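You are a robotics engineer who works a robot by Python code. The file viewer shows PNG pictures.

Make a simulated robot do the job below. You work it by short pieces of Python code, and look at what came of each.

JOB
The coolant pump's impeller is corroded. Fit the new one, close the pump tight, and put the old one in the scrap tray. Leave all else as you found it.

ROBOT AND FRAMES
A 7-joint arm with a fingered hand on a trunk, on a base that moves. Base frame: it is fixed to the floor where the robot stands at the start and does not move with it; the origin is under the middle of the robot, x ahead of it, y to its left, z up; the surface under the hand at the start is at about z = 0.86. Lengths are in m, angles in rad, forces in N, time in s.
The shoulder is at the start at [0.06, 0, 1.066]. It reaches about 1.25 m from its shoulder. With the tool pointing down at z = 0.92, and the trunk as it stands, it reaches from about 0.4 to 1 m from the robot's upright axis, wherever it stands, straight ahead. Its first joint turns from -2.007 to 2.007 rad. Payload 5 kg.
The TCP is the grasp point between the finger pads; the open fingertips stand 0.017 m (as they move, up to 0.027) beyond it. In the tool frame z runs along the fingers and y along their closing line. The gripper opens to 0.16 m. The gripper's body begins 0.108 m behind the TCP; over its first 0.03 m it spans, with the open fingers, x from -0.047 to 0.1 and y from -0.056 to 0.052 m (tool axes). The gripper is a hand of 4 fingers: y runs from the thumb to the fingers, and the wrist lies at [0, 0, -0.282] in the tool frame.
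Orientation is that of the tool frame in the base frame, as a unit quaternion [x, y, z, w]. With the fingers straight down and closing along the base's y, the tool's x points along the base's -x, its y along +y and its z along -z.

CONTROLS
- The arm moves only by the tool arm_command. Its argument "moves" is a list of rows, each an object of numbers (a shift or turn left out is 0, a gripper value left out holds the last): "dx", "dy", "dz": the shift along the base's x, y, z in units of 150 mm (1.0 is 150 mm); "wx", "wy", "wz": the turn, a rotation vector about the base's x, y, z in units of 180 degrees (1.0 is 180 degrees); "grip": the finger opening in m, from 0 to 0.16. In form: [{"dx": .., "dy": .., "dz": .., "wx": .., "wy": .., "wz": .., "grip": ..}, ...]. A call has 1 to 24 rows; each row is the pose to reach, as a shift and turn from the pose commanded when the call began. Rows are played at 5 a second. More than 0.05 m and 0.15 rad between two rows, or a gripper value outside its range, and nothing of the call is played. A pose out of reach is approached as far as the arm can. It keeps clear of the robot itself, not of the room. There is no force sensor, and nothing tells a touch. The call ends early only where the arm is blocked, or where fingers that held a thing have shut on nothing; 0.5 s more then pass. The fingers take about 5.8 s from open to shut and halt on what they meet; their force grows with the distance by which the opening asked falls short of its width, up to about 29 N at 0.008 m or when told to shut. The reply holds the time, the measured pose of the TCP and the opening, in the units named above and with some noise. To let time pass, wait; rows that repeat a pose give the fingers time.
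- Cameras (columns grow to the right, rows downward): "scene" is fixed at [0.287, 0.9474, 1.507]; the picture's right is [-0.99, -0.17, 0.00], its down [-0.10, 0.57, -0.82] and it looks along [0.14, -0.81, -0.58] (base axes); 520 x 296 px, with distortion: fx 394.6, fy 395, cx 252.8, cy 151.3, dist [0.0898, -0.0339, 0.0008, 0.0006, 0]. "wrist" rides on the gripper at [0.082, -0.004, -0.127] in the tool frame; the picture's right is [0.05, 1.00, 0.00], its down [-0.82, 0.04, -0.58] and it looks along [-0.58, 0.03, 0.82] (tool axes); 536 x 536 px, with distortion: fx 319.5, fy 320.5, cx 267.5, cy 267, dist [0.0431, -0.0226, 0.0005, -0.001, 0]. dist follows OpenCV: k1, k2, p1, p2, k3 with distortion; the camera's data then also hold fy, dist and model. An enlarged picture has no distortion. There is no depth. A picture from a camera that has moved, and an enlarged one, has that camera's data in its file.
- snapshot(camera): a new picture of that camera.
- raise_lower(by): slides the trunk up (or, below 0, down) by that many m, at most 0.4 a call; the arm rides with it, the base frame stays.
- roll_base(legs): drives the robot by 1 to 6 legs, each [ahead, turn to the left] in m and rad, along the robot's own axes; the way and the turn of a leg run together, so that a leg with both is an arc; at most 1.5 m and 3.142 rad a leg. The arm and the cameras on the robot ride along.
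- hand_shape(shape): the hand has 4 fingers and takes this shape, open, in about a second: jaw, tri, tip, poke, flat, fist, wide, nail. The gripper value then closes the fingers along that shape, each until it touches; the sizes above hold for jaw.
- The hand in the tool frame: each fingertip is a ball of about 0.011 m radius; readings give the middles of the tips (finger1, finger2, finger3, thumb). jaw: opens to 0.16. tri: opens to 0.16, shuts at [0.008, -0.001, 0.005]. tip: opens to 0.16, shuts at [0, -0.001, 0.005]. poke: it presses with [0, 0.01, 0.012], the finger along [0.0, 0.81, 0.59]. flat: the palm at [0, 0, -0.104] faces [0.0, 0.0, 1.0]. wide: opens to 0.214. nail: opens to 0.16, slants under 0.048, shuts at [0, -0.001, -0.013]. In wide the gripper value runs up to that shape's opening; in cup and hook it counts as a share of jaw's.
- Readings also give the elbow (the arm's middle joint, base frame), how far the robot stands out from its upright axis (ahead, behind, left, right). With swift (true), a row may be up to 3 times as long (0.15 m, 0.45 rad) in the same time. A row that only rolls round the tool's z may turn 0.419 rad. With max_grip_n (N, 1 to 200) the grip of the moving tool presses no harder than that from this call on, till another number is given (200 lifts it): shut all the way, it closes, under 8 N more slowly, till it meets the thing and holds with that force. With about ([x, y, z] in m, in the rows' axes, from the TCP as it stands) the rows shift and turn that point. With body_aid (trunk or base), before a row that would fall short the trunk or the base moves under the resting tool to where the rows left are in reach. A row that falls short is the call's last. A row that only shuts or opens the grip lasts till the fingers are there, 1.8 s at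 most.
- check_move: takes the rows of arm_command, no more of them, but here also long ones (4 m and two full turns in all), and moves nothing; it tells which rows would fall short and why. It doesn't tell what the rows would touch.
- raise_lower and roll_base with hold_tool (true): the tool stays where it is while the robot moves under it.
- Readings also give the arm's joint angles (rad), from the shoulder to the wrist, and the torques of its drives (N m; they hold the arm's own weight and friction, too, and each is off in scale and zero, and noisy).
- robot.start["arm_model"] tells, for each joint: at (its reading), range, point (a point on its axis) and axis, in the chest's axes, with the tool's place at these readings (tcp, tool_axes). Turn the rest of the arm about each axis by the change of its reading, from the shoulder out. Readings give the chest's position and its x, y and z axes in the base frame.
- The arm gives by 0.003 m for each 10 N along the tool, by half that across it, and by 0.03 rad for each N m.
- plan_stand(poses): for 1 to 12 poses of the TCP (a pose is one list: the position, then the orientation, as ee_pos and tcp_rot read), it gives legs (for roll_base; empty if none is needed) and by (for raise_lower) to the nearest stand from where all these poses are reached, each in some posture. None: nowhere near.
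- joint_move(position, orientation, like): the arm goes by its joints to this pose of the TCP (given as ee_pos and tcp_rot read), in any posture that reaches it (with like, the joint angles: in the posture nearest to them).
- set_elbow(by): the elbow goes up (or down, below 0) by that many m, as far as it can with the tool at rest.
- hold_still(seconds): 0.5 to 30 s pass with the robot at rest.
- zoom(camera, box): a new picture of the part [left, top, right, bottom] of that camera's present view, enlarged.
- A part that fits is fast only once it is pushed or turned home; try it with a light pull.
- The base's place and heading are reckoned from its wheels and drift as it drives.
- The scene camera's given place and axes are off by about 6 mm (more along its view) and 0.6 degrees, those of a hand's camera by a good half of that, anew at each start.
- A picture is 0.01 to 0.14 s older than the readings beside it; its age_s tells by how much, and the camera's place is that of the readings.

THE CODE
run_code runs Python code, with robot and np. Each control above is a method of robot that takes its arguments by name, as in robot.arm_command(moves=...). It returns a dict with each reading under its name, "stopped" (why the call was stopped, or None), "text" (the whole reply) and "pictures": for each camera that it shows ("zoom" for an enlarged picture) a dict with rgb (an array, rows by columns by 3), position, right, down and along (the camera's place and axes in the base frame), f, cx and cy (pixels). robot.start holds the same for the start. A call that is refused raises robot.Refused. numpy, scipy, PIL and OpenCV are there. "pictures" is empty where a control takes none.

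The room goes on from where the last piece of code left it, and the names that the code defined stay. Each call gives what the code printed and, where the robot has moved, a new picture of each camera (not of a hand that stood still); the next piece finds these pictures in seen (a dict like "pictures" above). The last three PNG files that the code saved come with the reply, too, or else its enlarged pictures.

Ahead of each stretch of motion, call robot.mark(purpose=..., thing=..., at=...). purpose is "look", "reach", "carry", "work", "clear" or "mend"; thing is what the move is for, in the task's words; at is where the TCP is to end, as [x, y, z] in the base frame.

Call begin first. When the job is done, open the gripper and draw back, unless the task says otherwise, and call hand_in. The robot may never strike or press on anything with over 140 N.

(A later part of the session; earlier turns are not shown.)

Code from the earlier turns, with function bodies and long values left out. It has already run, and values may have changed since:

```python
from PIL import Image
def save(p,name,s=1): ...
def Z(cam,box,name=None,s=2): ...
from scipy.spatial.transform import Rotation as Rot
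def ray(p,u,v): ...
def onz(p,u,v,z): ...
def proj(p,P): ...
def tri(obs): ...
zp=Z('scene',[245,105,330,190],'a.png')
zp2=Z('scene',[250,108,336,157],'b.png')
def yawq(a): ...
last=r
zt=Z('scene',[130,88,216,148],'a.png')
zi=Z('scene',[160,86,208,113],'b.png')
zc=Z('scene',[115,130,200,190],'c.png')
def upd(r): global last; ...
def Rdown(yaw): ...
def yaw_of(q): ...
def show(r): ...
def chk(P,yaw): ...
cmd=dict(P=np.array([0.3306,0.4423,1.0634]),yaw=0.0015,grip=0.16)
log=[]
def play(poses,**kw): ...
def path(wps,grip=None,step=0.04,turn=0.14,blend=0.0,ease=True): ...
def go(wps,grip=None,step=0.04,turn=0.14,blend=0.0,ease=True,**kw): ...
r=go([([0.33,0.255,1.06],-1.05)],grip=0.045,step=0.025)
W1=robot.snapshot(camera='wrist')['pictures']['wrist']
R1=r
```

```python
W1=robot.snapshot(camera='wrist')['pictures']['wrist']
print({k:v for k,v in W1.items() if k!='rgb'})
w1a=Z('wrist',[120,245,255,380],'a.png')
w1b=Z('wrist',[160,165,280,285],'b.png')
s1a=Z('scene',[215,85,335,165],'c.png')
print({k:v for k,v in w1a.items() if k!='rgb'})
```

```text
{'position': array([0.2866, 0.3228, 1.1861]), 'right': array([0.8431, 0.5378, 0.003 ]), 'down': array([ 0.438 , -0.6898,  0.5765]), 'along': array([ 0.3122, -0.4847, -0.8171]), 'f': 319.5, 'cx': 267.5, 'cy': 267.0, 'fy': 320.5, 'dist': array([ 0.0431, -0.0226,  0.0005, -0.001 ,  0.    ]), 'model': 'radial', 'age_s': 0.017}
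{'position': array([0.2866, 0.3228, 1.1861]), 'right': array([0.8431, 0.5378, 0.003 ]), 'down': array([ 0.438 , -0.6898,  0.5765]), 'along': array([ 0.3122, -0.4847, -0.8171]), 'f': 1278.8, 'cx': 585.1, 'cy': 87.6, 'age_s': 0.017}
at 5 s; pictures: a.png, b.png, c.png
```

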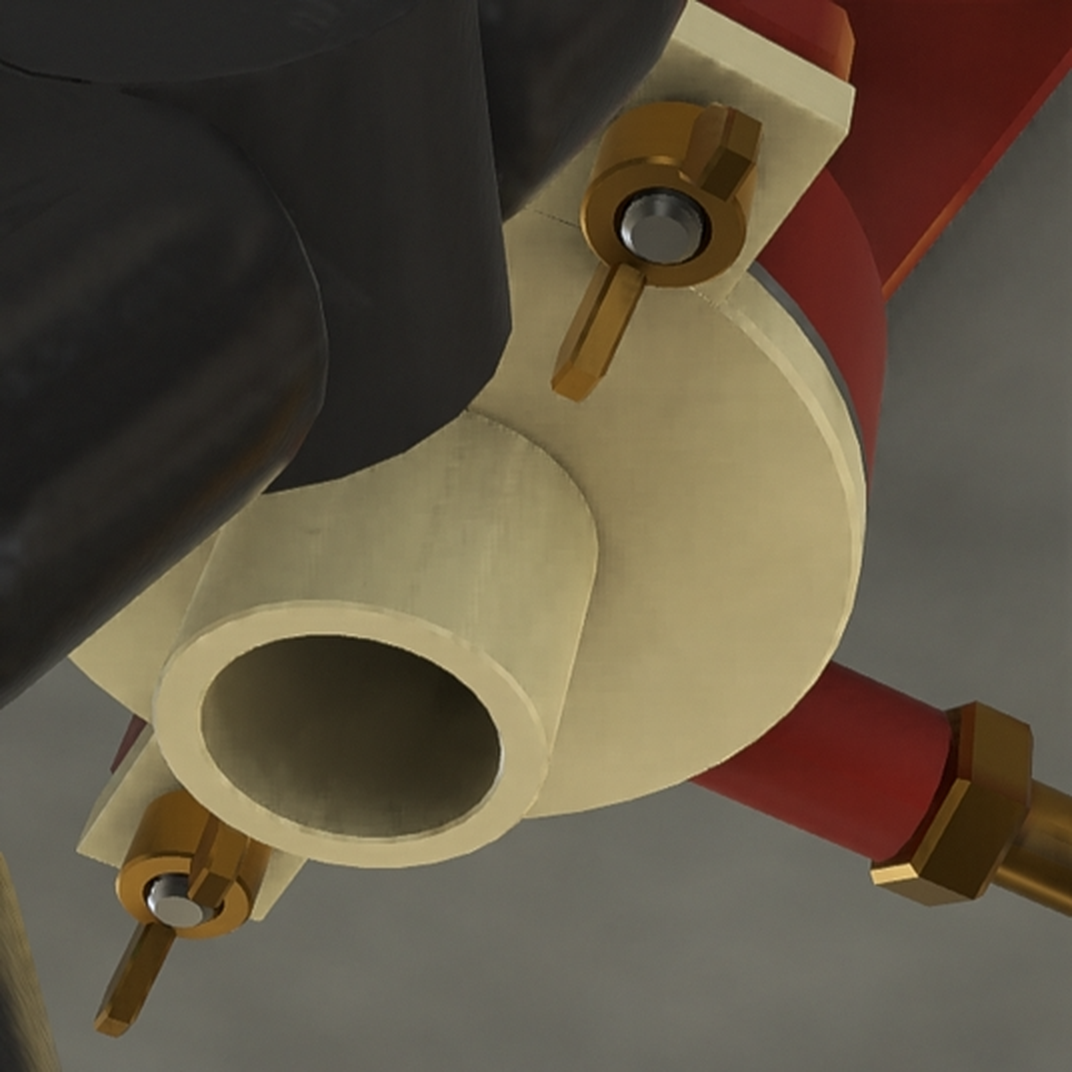

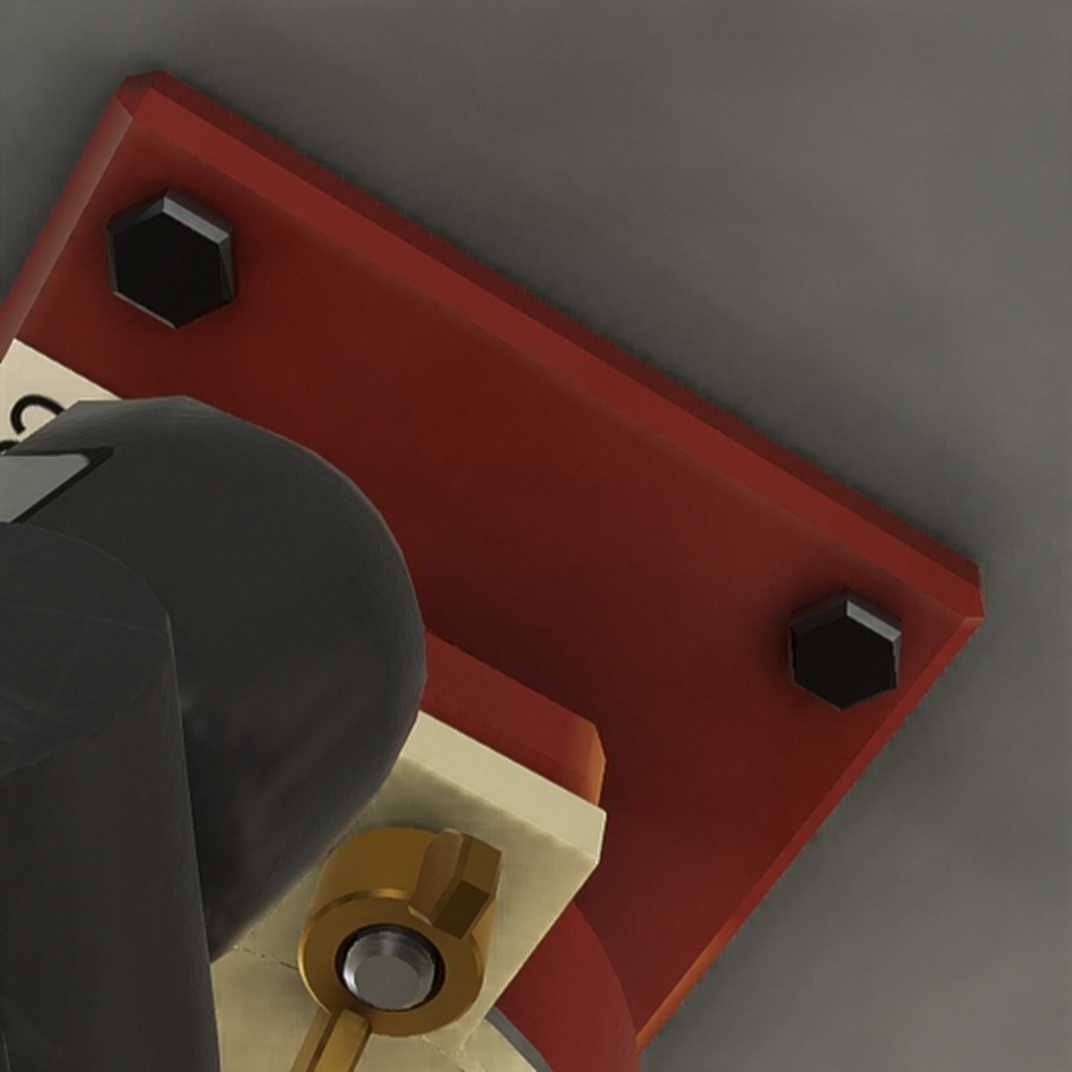

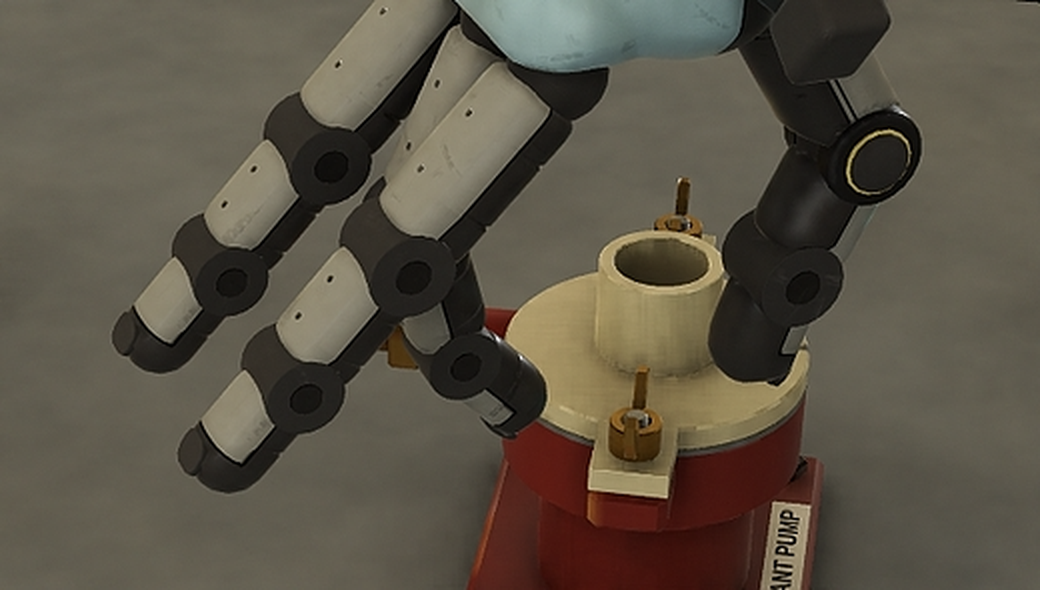

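```python
print('stud1',tri([(w1a,661/2,233/2),(zp2,491/2,402/2)]))
print('stud2',tri([(w1a,180/2,911/2),(zp2,561/2,83/2)]))
print('tube',tri([(w1a,351/2,733/2),(zp2,533/2,152/2)]))
print('b1',tri([(w1b,843/2,663/2),(zp,402/2,468/2)]))
print('b2',tri([(w1b,168/2,272/2),(zp,655/2,498/2)]))
for zz in (.96,.965,.97,.975,.98):
    print(zz,onz(w1a,661/2,233/2,zz),onz(w1a,180/2,911/2,zz),onz(w1a,351/2,733/2,zz+.022))
for zz in (.87,.875,.88): print(zz,onz(w1b,843/2,663/2,zz),onz(w1b,168/2,272/2,zz))
# finger geometry in tool frame
W0=robot.start['pictures']['wrist']; Rt=Rot.from_quat(robot.start['tcp_rot']).as_matrix()
def totool(p,r):
    Rt=Rot.from_quat(r['tcp_rot']).as_matrix(); q=dict(p)
    q['position']=Rt.T@(np.array(p['position'])-np.array(r['ee_pos']))
    for k in('right','down','along'): q[k]=Rt.T@np.array(p[k])
    return q
for p,r in ((W0,robot.start),(W1,R1)):
    q=totool(p,r); print([q[k] for k in('position','right','down','along')])
CT=totool(W1,R1); CT['position']=np.array([.082,-.004,-.127])
def onx(p,u,v,x):
    o,d=ray(p,u,v); return o+d*(x-o[0])/d[0]
save(W1,'a.png',2)
for n,(u,v,x) in dict(fd=(773,492,.012),fp=(922,625,.0135),td=(276,475,.014),tp=(72,590,.016),ftip=(668,487,0),ttip=(345,475,0)).items(): print(n,onx(CT,u/2,v/2,x))
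```

```text
stud1 (array([0.3269, 0.1749, 0.9916]), [0.003013293967115286, 0.003013293967115361])
stud2 (array([0.3223, 0.064 , 0.999 ]), [0.0038436333194186976, 0.0038436333194187917])
tube (array([0.3242, 0.1217, 1.0159]), [0.0038753246943332865, 0.0038753246943332566])
b1 (array([0.3726, 0.1676, 0.8872]), [0.0031044702739337544, 0.0031044702739338715])
b2 (array([0.2825, 0.1739, 0.8922]), [0.0014376891878434672, 0.0014376891878434249])
0.96 [0.3299 0.1521 0.96  ] [0.3253 0.0139 0.96  ] [0.3272 0.0848 0.982 ]
0.965 [0.329  0.1559 0.965 ] [0.3245 0.0207 0.965 ] [0.3262 0.0906 0.987 ]
0.97 [0.328  0.1597 0.97  ] [0.3236 0.0275 0.97  ] [0.3252 0.0964 0.992 ]
0.975 [0.3271 0.1635 0.975 ] [0.3228 0.0344 0.975 ] [0.3242 0.1023 0.997 ]
0.98 [0.3261 0.1672 0.98  ] [0.3219 0.0412 0.98  ] [0.3232 0.1081 1.002 ]
0.87 [0.3742 0.1598 0.87  ] [0.2807 0.1626 0.87  ]
0.875 [0.3728 0.1624 0.875 ] [0.2808 0.1651 0.875 ]
0.88 [0.3714 0.1649 0.88  ] [0.2809 0.1676 0.88  ]
[array([ 0.0831, -0.0023, -0.1264]), array([0.0519, 0.9987, 0.0011]), array([-0.8139,  0.043 , -0.5793]), array([-0.5786,  0.0292,  0.815 ])]
[array([ 0.0829, -0.0045, -0.1271]), array([0.0531, 0.9986, 0.0015]), array([-0.8159,  0.0443, -0.5765]), array([-0.5758,  0.0295,  0.8171])]
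fd [ 0.012   0.0513 -0.0079]
fp [ 0.0135  0.0619 -0.0503]
td [ 0.014  -0.0529 -0.0139]
tp [ 0.016  -0.0694 -0.053 ]
ftip [0.     0.034  0.0126]
ttip [ 0.     -0.0469  0.011 ]
at 5 s; pictures: a.png
```

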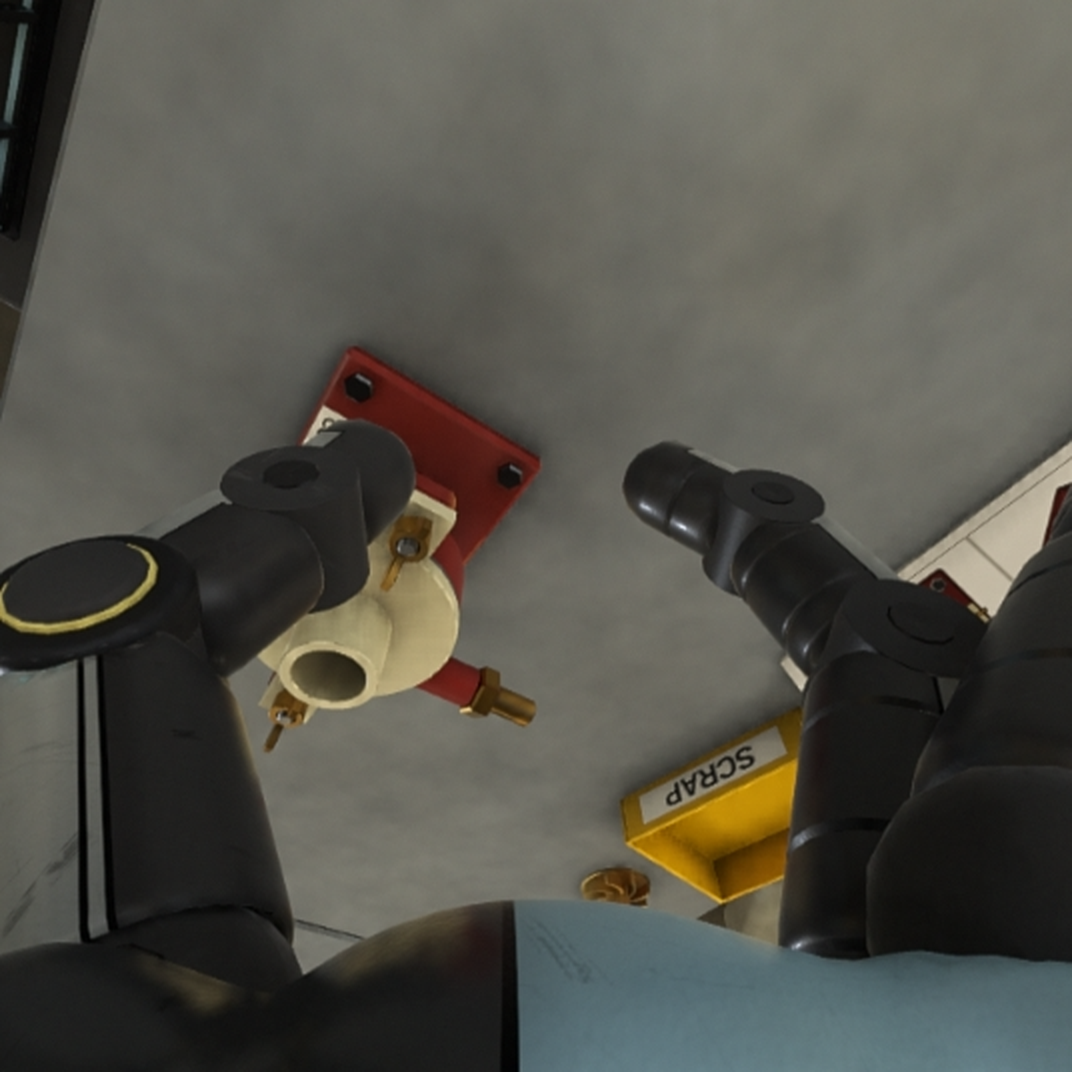

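```python
V=[dict(cmdP=cmd['P'].copy(),yaw=cmd['yaw'],r=R1,W=W1)]
robot.mark(purpose='reach',thing='near wing nut of the pump',at=[0.327,0.161,1.025])
r=go([([0.327,0.161,1.025],-1.85)],grip=0.036,step=0.025)
W2=robot.snapshot(camera='wrist')['pictures']['wrist']; R2=r
V.append(dict(cmdP=cmd['P'].copy(),yaw=cmd['yaw'],r=R2,W=W2))
print(proj(W2,[[.327,.161,.973],[.323,.031,.973],[.325,.096,.993]]))
w2a=Z('wrist',[185,150,325,290],'a.png')
w2b=Z('wrist',[220,250,360,390],'b.png')
s2a=Z('scene',[225,95,335,165],'c.png')
```

```text
t 6.6 pos [0.3269, 0.159, 1.0251] yaw -1.849 zax [ 0.0016  0.0012 -1.    ] open 0.0357 stopped None
  q [-0.244, 0.002, 0.138, 2.257, -0.002, 0.881, 0.663] tau [-2.65, -12.78, 0.13, -20.22, -0.93, 0.29, 0.05] chest [-0.1293, -0.0002, 1.0661]
  tips [[0.0293, 0.124, -0.0138], [0.0, 0.0282, 0.0062], [-0.0299, 0.1242, -0.0141], [0.0, -0.0311, 0.0051]]
[[267.711  206.5663]
 [298.0385 348.2761]
 [286.7083 307.6228]]
at 7 s; pictures: scene, wrist, a.png, b.png, c.png
```

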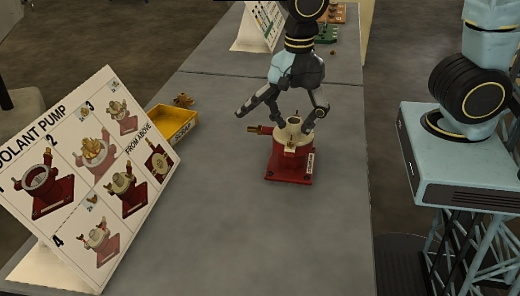

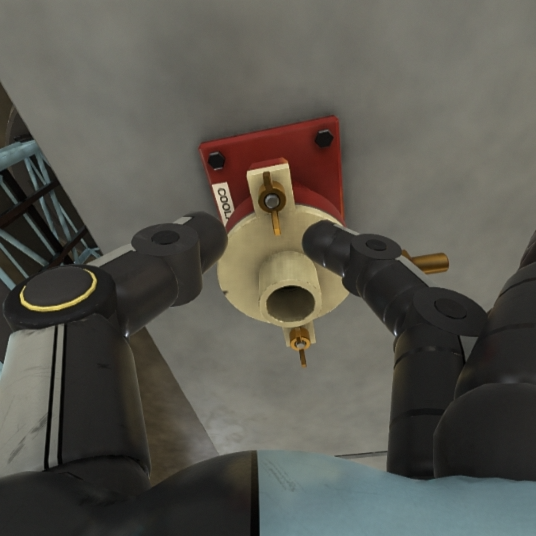

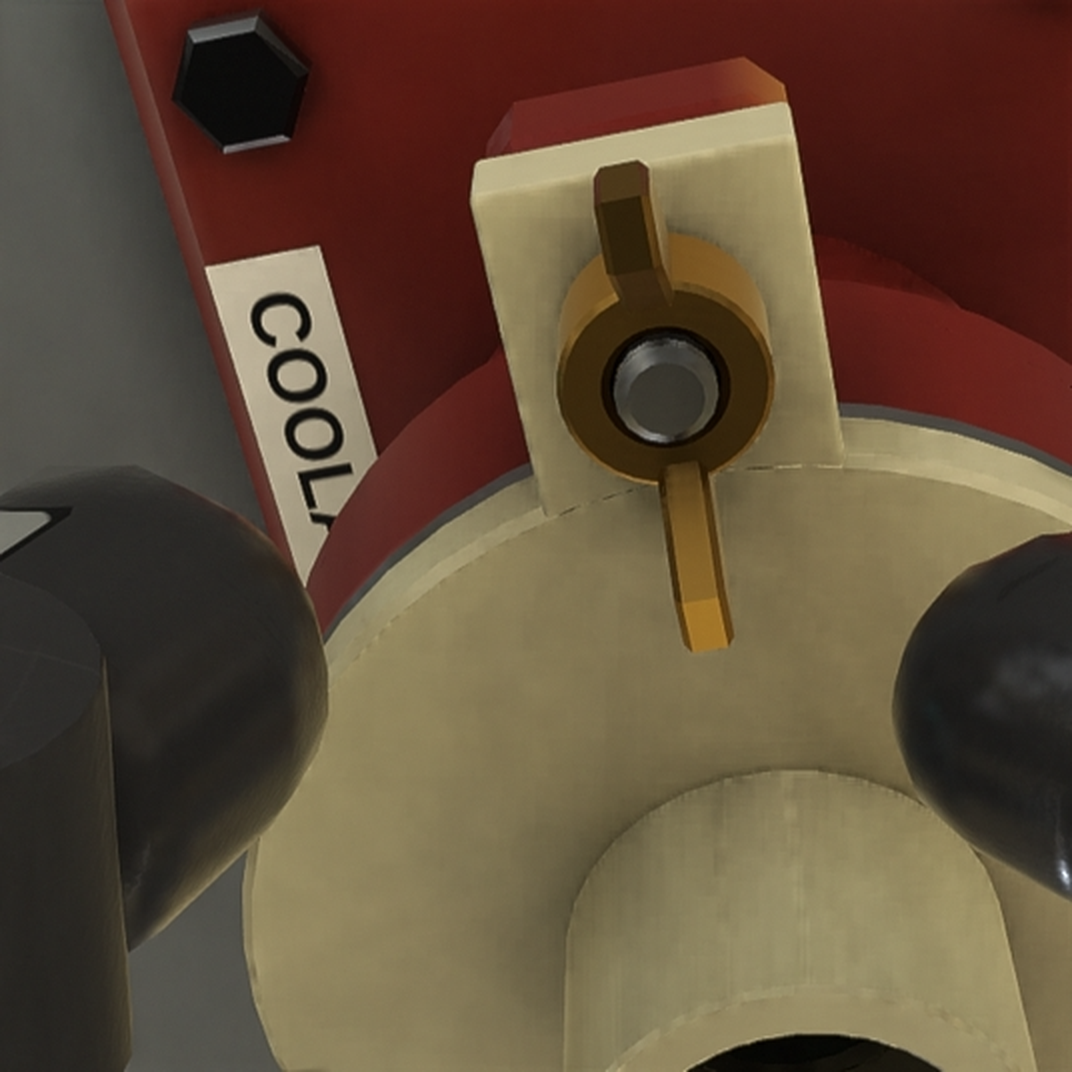

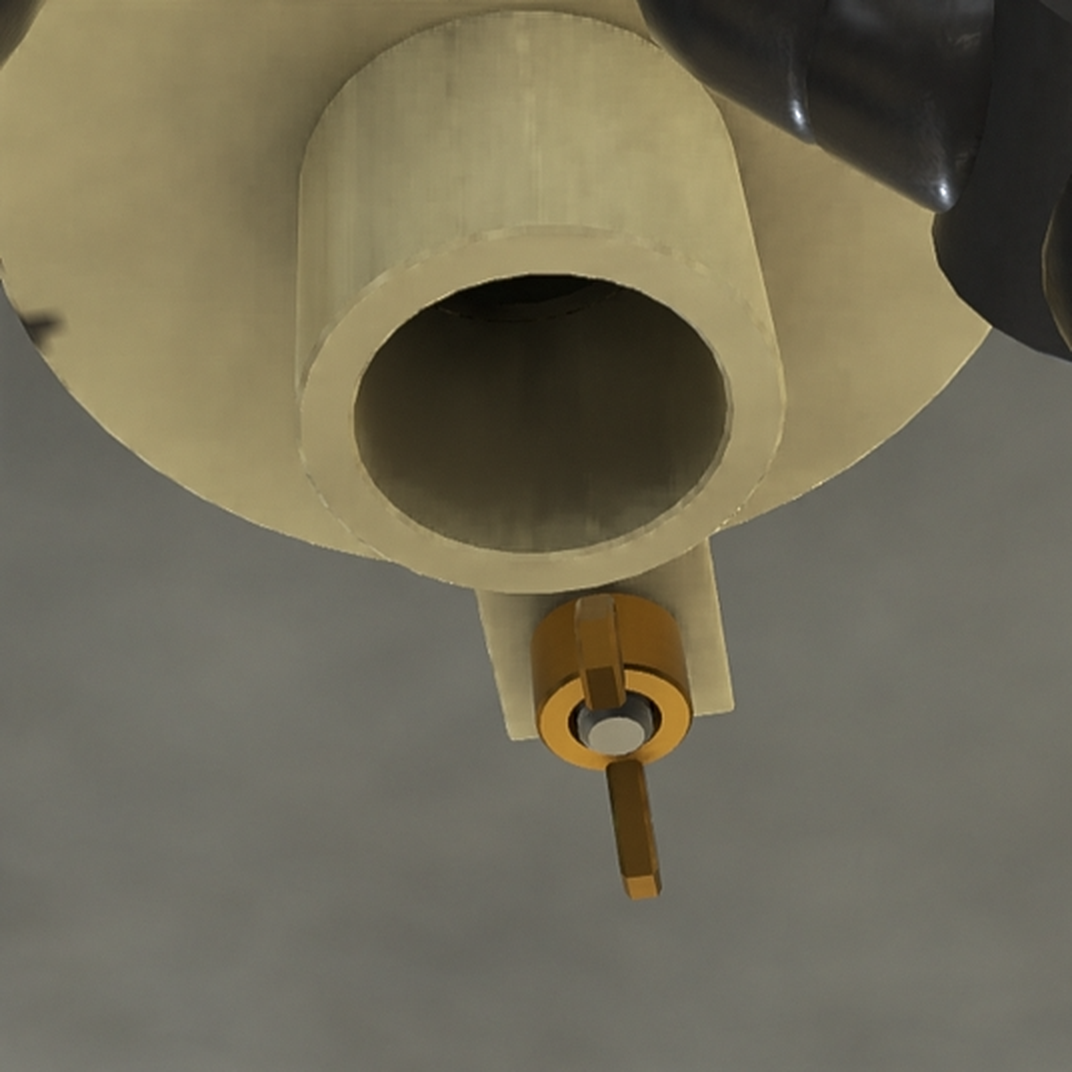

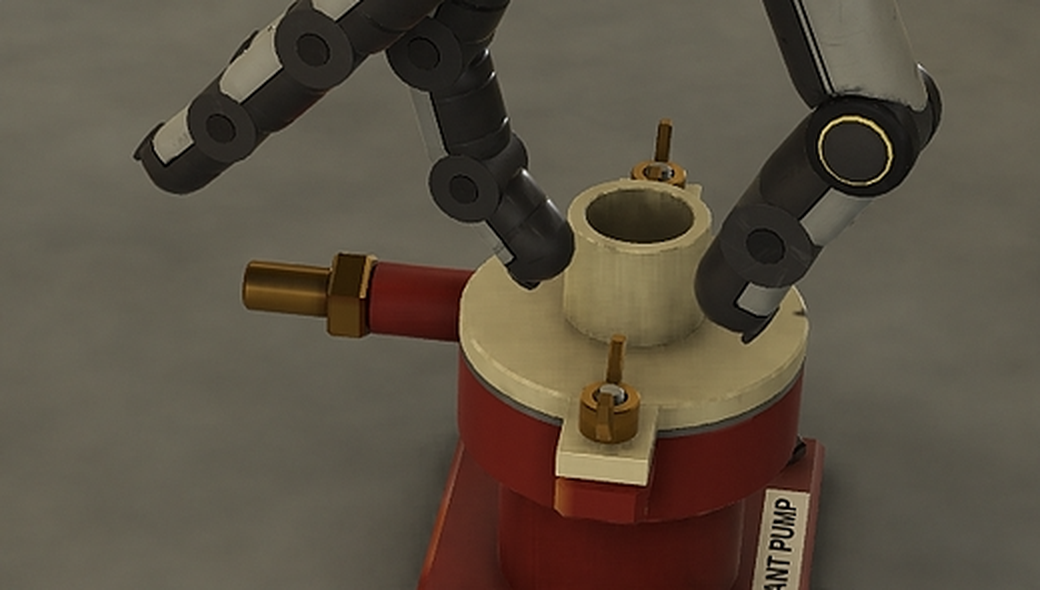

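```python
w2c=Z('wrist',[190,105,350,265],'a.png')
F=dict(
 stud1=[(w1a,661,233),(w2a,666,397)],
 stud2=[(w1a,180,911),(w2b,616,735)],
 tube=[(w1a,351,737),(w2b,541,416)],
 b2=[(w1b,168,272),(w2a,241,88)],
 earTR=[(w1a,849,132),(w2a,794,135)],
 earBR=[(w1a,855,87),(w2a,787,102)],
 wing1in=[(w1a,567,395),(w2a,708,650)],
 wing1out=[(w1a,739,153),(w2a,622,198)],
 wing1outb=[(w1a,718,192),(w2a,631,272)],
 wing2out=[(w1a,108,1033),(w2b,643,897)],
 ear2=[(w1a,77,850),(w2b,509,740)],
 ear2b=[(w1a,262,921),(w2b,734,711)],
)
for k,o in F.items():
    X,e=tri([(p,u/2,v/2) for p,u,v in o]); print(k,X,np.round(e[0],4))
for v in V:
    q=totool(v['W'],v['r']); print([q[k] for k in('position','right','down','along')])
w2d=Z('wrist',[120,120,420,420],'b.png')
```

```text
stud1 [0.3289 0.1609 0.97  ] 0.0014
stud2 [0.3243 0.0258 0.9676] 0.001
tube [0.3268 0.0925 0.9877] 0.0013
b2 [0.2821 0.1662 0.8743] 0.0019
earTR [0.3425 0.1753 0.9586] 0.0016
earBR [0.3424 0.1751 0.9497] 0.0016
wing1in [0.3283 0.1419 0.9776] 0.0012
wing1out [0.3297 0.1802 0.9783] 0.0016
wing1outb [0.3295 0.1753 0.9794] 0.0011
wing2out [0.3237 0.0063 0.9746] 0.0008
ear2 [0.3103 0.013  0.9548] 0.001
ear2b [0.3372 0.0101 0.9532] 0.001
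[array([ 0.0829, -0.0045, -0.1271]), array([0.0531, 0.9986, 0.0015]), array([-0.8159,  0.0443, -0.5765]), array([-0.5758,  0.0295,  0.8171])]
[array([ 0.0842, -0.0051, -0.1269]), array([ 0.0512,  0.9987, -0.0014]), array([-0.8141,  0.0409, -0.5793]), array([-0.5785,  0.0307,  0.8152])]
at 7 s; pictures: a.png, b.png
```

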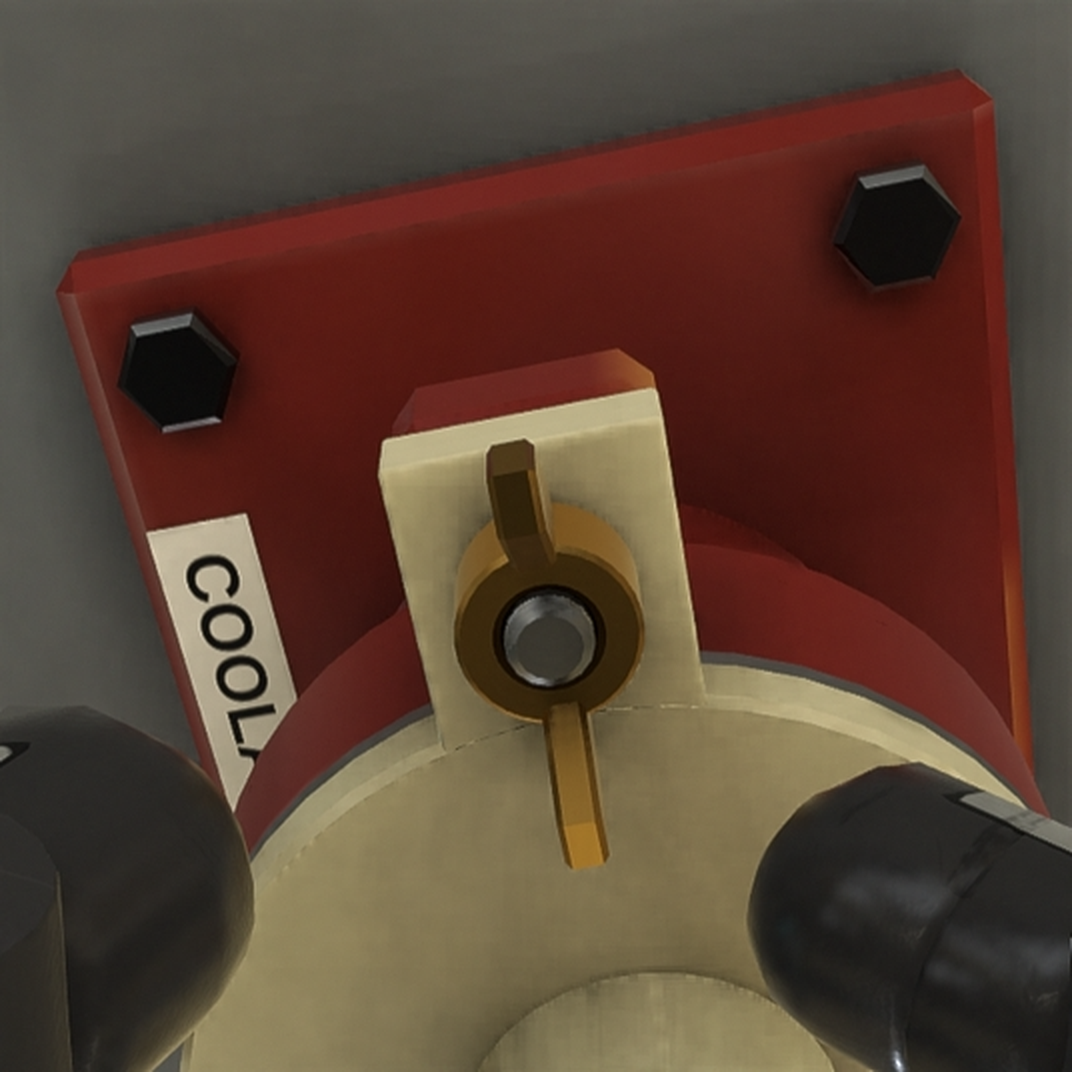

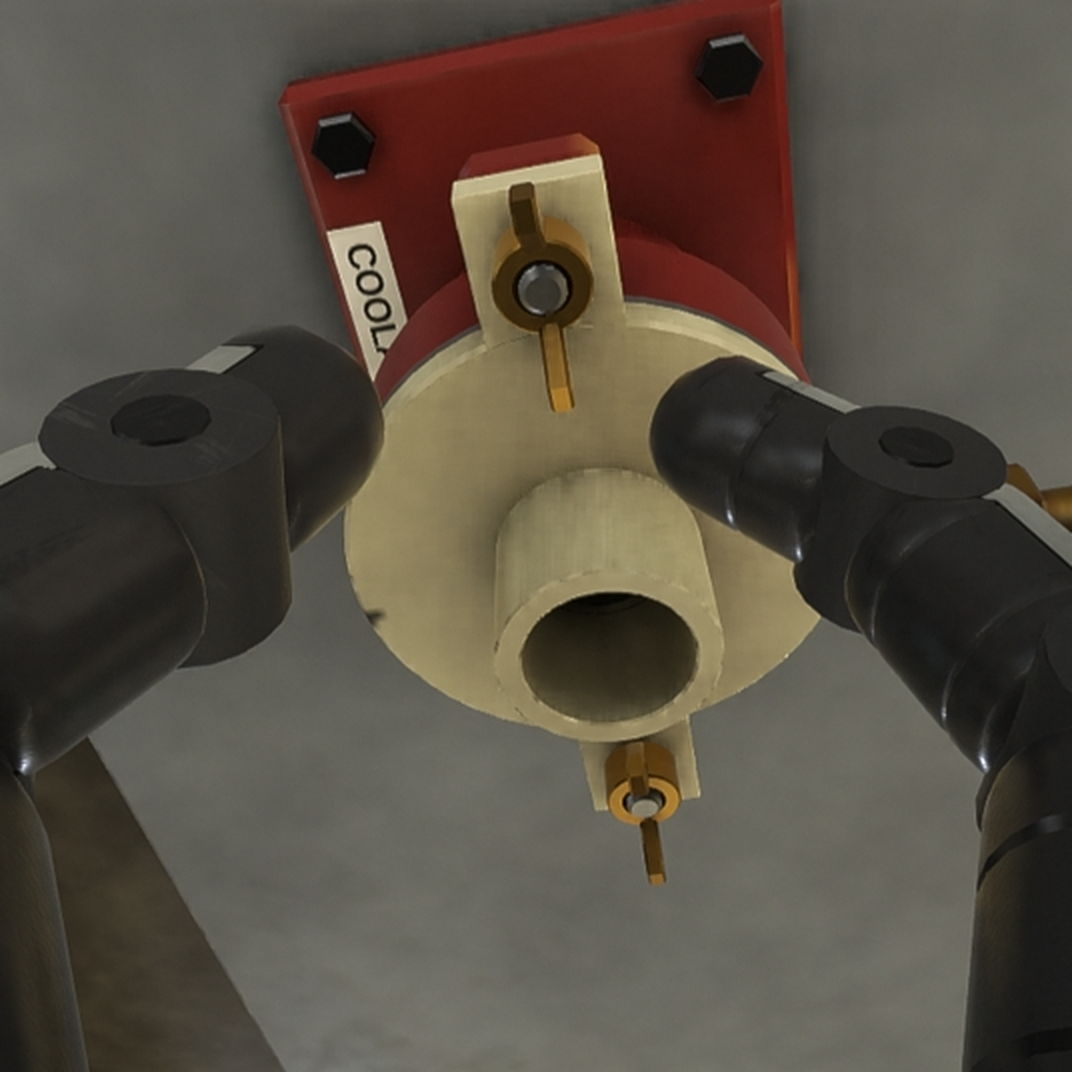

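```python
from PIL import ImageDraw
A0=np.mean([[totool(p,r)[k] for k in('right','down','along')] for p,r in((W0,robot.start),(W1,R1),(W2,R2))],axis=0)
u_,s_,vt_=np.linalg.svd(A0); A0=u_@vt_; C0=np.array([.0825,-.004,-.127]); print(A0)
def camtool(p,x=np.zeros(6)):
    q=dict(p); A=A0@Rot.from_rotvec(x[3:6]).as_matrix().T
    q['position']=C0+x[:3]; q['right'],q['down'],q['along']=A; return q
def ball(p,c,rad,n=72):
    c=np.array(c,float); d=c-p['position']; L=np.linalg.norm(d); d/=L
    a=np.cross(d,[0.3,1,0.2]); a/=np.linalg.norm(a); b=np.cross(d,a); t=np.linspace(0,2*np.pi,n)
    rr=rad*L/np.sqrt(L*L-rad*rad)
    return proj(p,c+rr*(np.outer(np.cos(t),a)+np.outer(np.sin(t),b)))
def circ(c,rad,n=72):
    t=np.linspace(0,2*np.pi,n); return np.array(c)+rad*np.c_[np.cos(t),np.sin(t),0*t]
def draw(p,curves,name,s=2,gamma=1.0):
    a=(255*(p['rgb']/255.)**gamma).astype(np.uint8)
    im=Image.fromarray(a); im=im.resize((im.width*s,im.height*s),Image.LANCZOS); d=ImageDraw.Draw(im)
    for c in curves:
        for u,v in np.atleast_2d(c): d.ellipse([u*s-1,v*s-1,u*s+1,v*s+1],fill=(0,255,255))
    im.save(name)
q=camtool(w2d)
draw(w2d,[ball(q,[0,.0285,.006],.011),ball(q,[0,-.031,.0043],.013)],'a.png',gamma=.7)
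Rt=Rot.from_quat(R2['tcp_rot']).as_matrix()
draw(s2a,[ball(s2a,np.array(R2['ee_pos'])+Rt@t,rr) for t,rr in zip(R2['fingertips'],(.011,.011,.011,.013))],'b.png',gamma=.7)
Rt=Rot.from_quat(R1['tcp_rot']).as_matrix()
draw(s1a,[ball(s1a,np.array(R1['ee_pos'])+Rt@t,rr) for t,rr in zip(R1['fingertips'],(.011,.011,.011,.013))],'c.png',gamma=.7)
```

```text
[[ 0.0521  0.9986  0.0004]
 [-0.8146  0.0427 -0.5784]
 [-0.5776  0.0298  0.8158]]
at 7 s; pictures: a.png, b.png, c.png
```

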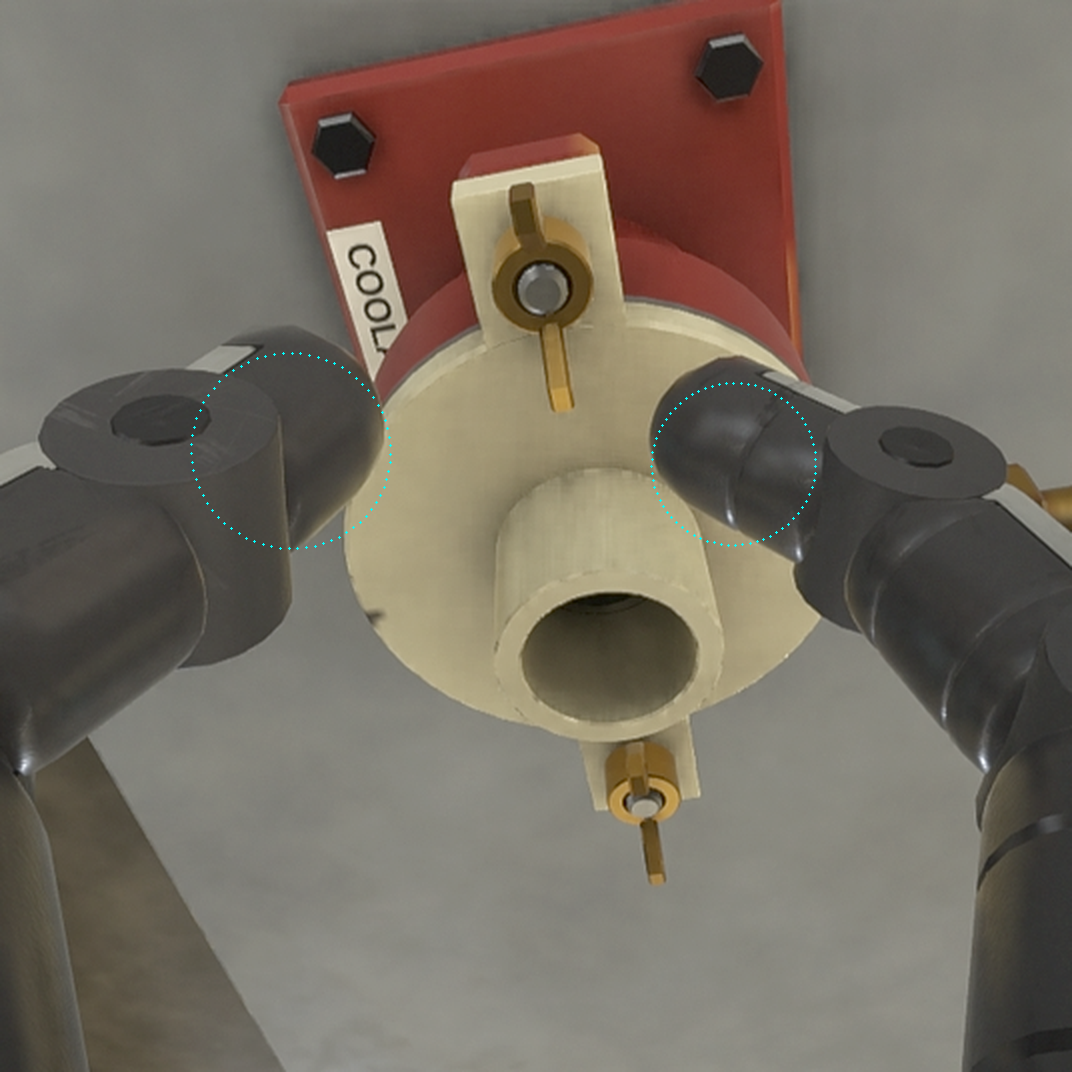

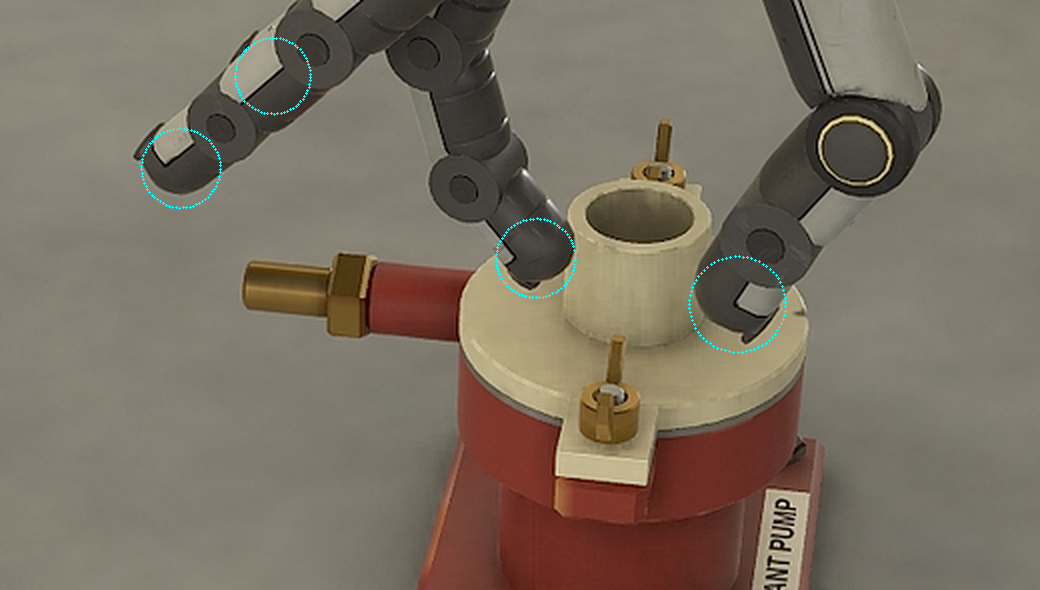

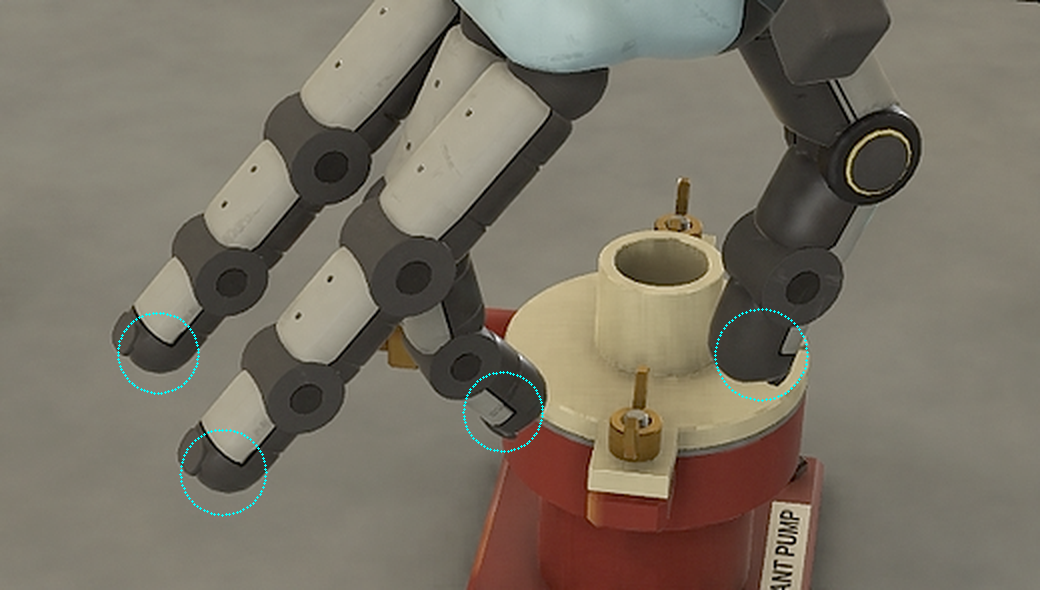

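```python
from scipy.optimize import least_squares
def toolpose_from_cam(p):
    A=np.array([p['right'],p['down'],p['along']]); M=A.T@A0; u,s,vt=np.linalg.svd(M); M=u@vt
    return np.array(p['position'])-M@C0,Rot.from_matrix(M)
def viewpose(r,p):
    P2,Q2=toolpose_from_cam(p); Q1=Rot.from_quat(r['tcp_rot'])
    return (np.array(r['ee_pos'])+P2)/2,Rot.concatenate([Q1,Q2]).mean()
views={1:viewpose(R1,W1),2:viewpose(R2,W2)}
for v in V: print(v['cmdP'],v['yaw'],v['r']['ee_pos'],toolpose_from_cam(v['W'])[0],yaw_of(toolpose_from_cam(v['W'])[1].as_quat()))
OB=[] # (name, view or 's', pic, u,v)  in 2x px
for k,o in F.items():
    OB.append((k,1,*o[0])); OB.append((k,2,*o[1]))
OB+=[('b1',1,w1b,843,663),('b1',2,w2c,897,232),('stud1','s',zp2,492,402),('stud2','s',zp2,562,82),('tube','s',zp2,533,152),('b1','s',zp,402,468),('b2','s',zp,655,498),
 ('earTR','s',zp2,415,487),('earBR','s',zp2,414,524),('earTL','s',zp2,546,500),('earTL',2,w2a,473,197),('wing1in','s',zp2,505,322),('wing2out','s',zp2,571,14)]
TB=[([0,.0285,.006],w2d,732,437),([0,-.031,.0043],w2d,285,425)]
TS=[(2,[0,.0285,.006],s2a,534,243),(2,[0,-.031,.0043],s2a,742,287),(2,[.03,.124,-.014],s2a,182,154),(1,[-.03,.124,-.014],s1a,158,333),(1,[.03,.124,-.014],s1a,225,450),(1,[0,.034,.006],s1a,507,395)]
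def wcam(p,P,Q,xw):
    q=camtool(p,xw); M=Q.as_matrix()
    q['position']=P+M@q['position']
    for k in('right','down','along'): q[k]=M@q[k]
    return q
def scam(p,xs):
    q=dict(p); M=Rot.from_rotvec(xs[3:]).as_matrix(); q['position']=np.array(p['position'])+xs[:3]
    for k in('right','down','along'): q[k]=M@np.array(p[k])
    return q
cons=[lambda X:[(X['stud1'][2]-X['stud2'][2])/.0003,(X['earTR'][2]-X['ear2'][2])/.0005,(X['earTL'][2]-X['ear2b'][2])/.0005,(X['earTL'][2]-X['earTR'][2])/.0003,(X['b1'][2]-X['b2'][2])/.0003,*(((X['stud1']+X['stud2'])/2-X['tube'])[:2]/.0007)]]
def BA(verbose=True):
    global XW,XS,PT,VP
    names=sorted({o[0] for o in OB}); vk=sorted(views)
    X0=[]
    for n in names:
        X0.append(tri([((p if v=='s' else wcam(p,*views[v],np.zeros(6))),a/2,b/2) for m,v,p,a,b in OB if m==n])[0])
    x0=np.r_[np.zeros(12+6*len(vk)),np.ravel(X0)]
    def unpack(x):
        vp={k:(views[k][0]+x[12+6*i:15+6*i],Rot.from_rotvec(x[15+6*i:18+6*i])*views[k][1]) for i,k in enumerate(vk)}
        return x[:6],x[6:12],vp,dict(zip(names,x[12+6*len(vk):].reshape(-1,3)))
    def res(x):
        xw,xs,vp,X=unpack(x); e=[]
        for n,v,p,a,b in OB:
            q=scam(p,xs) if v=='s' else wcam(p,*vp[v],xw)
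            e+=list((proj(q,X[n])[0]*2-[a,b])/2.)
        for t,p,a,b in TB: e+=list((proj(camtool(p,xw),t)[0]*2-[a,b])/4.)
        for v,t,p,a,b in TS: e+=list((proj(scam(p,xs),vp[v][0]+vp[v][1].apply(t))[0]*2-[a,b])/3.)
        for c in cons: e+=c(X)
        e+=list(xw/np.r_[[.003]*3,[.005]*3])+list(xs/np.r_[[.007]*3,[.01]*3])
        e+=list(x[12:12+6*len(vk)]/np.tile(np.r_[[.0004]*3,[.0012]*3],len(vk)))
        return np.array(e)
    s=least_squares(res,x0,x_scale=1e-3,loss='soft_l1',f_scale=2.)
    XW,XS,VP,PT=unpack(s.x); sd=np.sqrt(np.diag(np.linalg.pinv(s.jac.T@s.jac)))
    if verbose:
        print('XW',XW,sd[:6]);print('XS',XS); print('cost',s.cost,len(s.fun)-len(x0))
        for i,n in enumerate(names): print(n,PT[n],sd[12+6*len(vk)+3*i:][:3])
        print([(o[0],o[1],np.round(s.fun[2*i:2*i+2]*2,1)) for i,o in enumerate(OB) if np.abs(s.fun[2*i:2*i+2]).max()>1.5])
BA()
q=camtool(w2d,XW)
for n,(u,v,x) in dict(fd=(916,447,.012),td=(161,419,.014)).items():
    for xx in (x-.001,x,x+.002): print(n,onx(q,u/2,v/2,xx))
```

```text
[0.33  0.255 1.06 ] -1.05 [0.3318, 0.2532, 1.059] [0.331  0.2535 1.0589] -1.0550640004847862
[0.327 0.161 1.025] -1.85 [0.3269, 0.159, 1.0251] [0.3264 0.1608 1.0251] -1.8499122005818485
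XW [-0.0023 -0.0005 -0.0023 -0.0047 -0.0027 -0.006 ] [0.0007 0.0006 0.001  0.0026 0.0027 0.0038]
XS [ 0.0014 -0.0015 -0.0134 -0.0058 -0.0029 -0.0032]
cost 16.592524271257897 55
b1 [0.3762 0.1614 0.8801] [0.0007 0.0009 0.0014]
b2 [0.2848 0.164  0.8801] [0.0006 0.0008 0.0014]
ear2 [0.3133 0.0193 0.9651] [0.0008 0.0014 0.0011]
ear2b [0.3392 0.0183 0.9651] [0.0008 0.0015 0.0011]
earBR [0.3438 0.1739 0.9561] [0.0005 0.0007 0.001 ]
earTL [0.3183 0.175  0.9652] [0.0005 0.0007 0.001 ]
earTR [0.3438 0.1742 0.9651] [0.0005 0.0007 0.001 ]
stud1 [0.3305 0.1606 0.9774] [0.0005 0.0007 0.001 ]
stud2 [0.3267 0.0316 0.9775] [0.0008 0.0014 0.001 ]
tube [0.3287 0.0961 0.9969] [0.0006 0.0011 0.001 ]
wing1in [0.3299 0.1421 0.9848] [0.0005 0.0008 0.001 ]
wing1out [0.3312 0.179  0.9844] [0.0005 0.0007 0.0011]
wing1outb [0.3309 0.1742 0.9857] [0.0005 0.0007 0.0011]
wing2out [0.3261 0.0141 0.9851] [0.0008 0.0021 0.0015]
[('wing1outb', 1, array([-4.7,  0.9]))]
fd [ 0.011   0.0465 -0.0124]
fd [ 0.012   0.0458 -0.0141]
fd [ 0.014   0.0443 -0.0175]
td [ 0.013  -0.041  -0.0176]
td [ 0.014  -0.0404 -0.0193]
td [ 0.016  -0.0393 -0.0226]
at 7 s; pictures: none, as the robot has not moved
```

```python
robot.mark(purpose='reach',thing='near wing nut of the pump',at=[0.3305,0.161,0.986])
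r=go([([0.3305,0.161,0.986],-1.95)],grip=0.03,step=0.012)
W3=robot.snapshot(camera='wrist')['pictures']['wrist']; R3=r; views[3]=viewpose(R3,W3); print(views[3][0])
w3a=Z('wrist',[185,160,345,320])
w3b=Z('wrist',[220,270,380,430])
draw(w3a,[proj(wcam(w3a,*views[3],XW),list(PT.values()))],'a.png')
draw(w3b,[proj(wcam(w3b,*views[3],XW),list(PT.values()))],'b.png')
s3a=Z('scene',[250,115,330,165],'c.png')
for k in PT: print(k,proj(wcam(w3a,*views[3],XW),PT[k])*2,proj(wcam(w3b,*views[3],XW),PT[k])*2)
```

```text
t 8.1 pos [0.3307, 0.1599, 0.9857] yaw -1.946 zax [-0.0033 -0.0022 -1.    ] open 0.029 stopped None
  q [-0.246, 0.065, 0.136, 2.288, -0.012, 0.791, 0.768] tau [-2.03, -14.57, 0.5, -17.85, -0.92, 0.1, 0.06] chest [-0.1292, -0.0002, 1.0661]
  tips [[0.0299, 0.1249, -0.015], [-0.0004, 0.0252, 0.0072], [-0.0296, 0.125, -0.0152], [0.0003, -0.0271, 0.0038]]
[0.3306 0.1608 0.9854]
b1 [[947.8695 -64.717 ]] [[ 714.4695 -794.317 ]]
b2 [[152.6729 170.8171]] [[ -80.7271 -558.7829]]
ear2 [[ 784.8545 1506.4009]] [[551.4545 776.8009]]
ear2b [[1005.964  1468.2805]] [[772.564  738.6805]]
earBR [[650.8075 194.1647]] [[ 417.4075 -535.4353]]
earTL [[329.8926 328.0537]] [[  96.4926 -401.5463]]
earTR [[655.2428 237.1589]] [[ 421.8428 -492.4411]]
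stud1 [[542.2271 522.5582]] [[ 308.8271 -207.0418]]
stud2 [[ 886.9029 1518.8184]] [[653.5029 789.2184]]
tube [[ 765.2722 1284.1552]] [[531.8722 554.5552]]
wing1in [[611.3445 774.5346]] [[377.9445  44.9346]]
wing1out [[463.7238 345.6682]] [[ 230.3238 -383.9318]]
wing1outb [[482.9817 417.2379]] [[ 249.5817 -312.3621]]
wing2out [[ 927.2639 1672.8754]] [[693.8639 943.2754]]
at 8 s; pictures: scene, wrist, a.png, b.png, c.png
```

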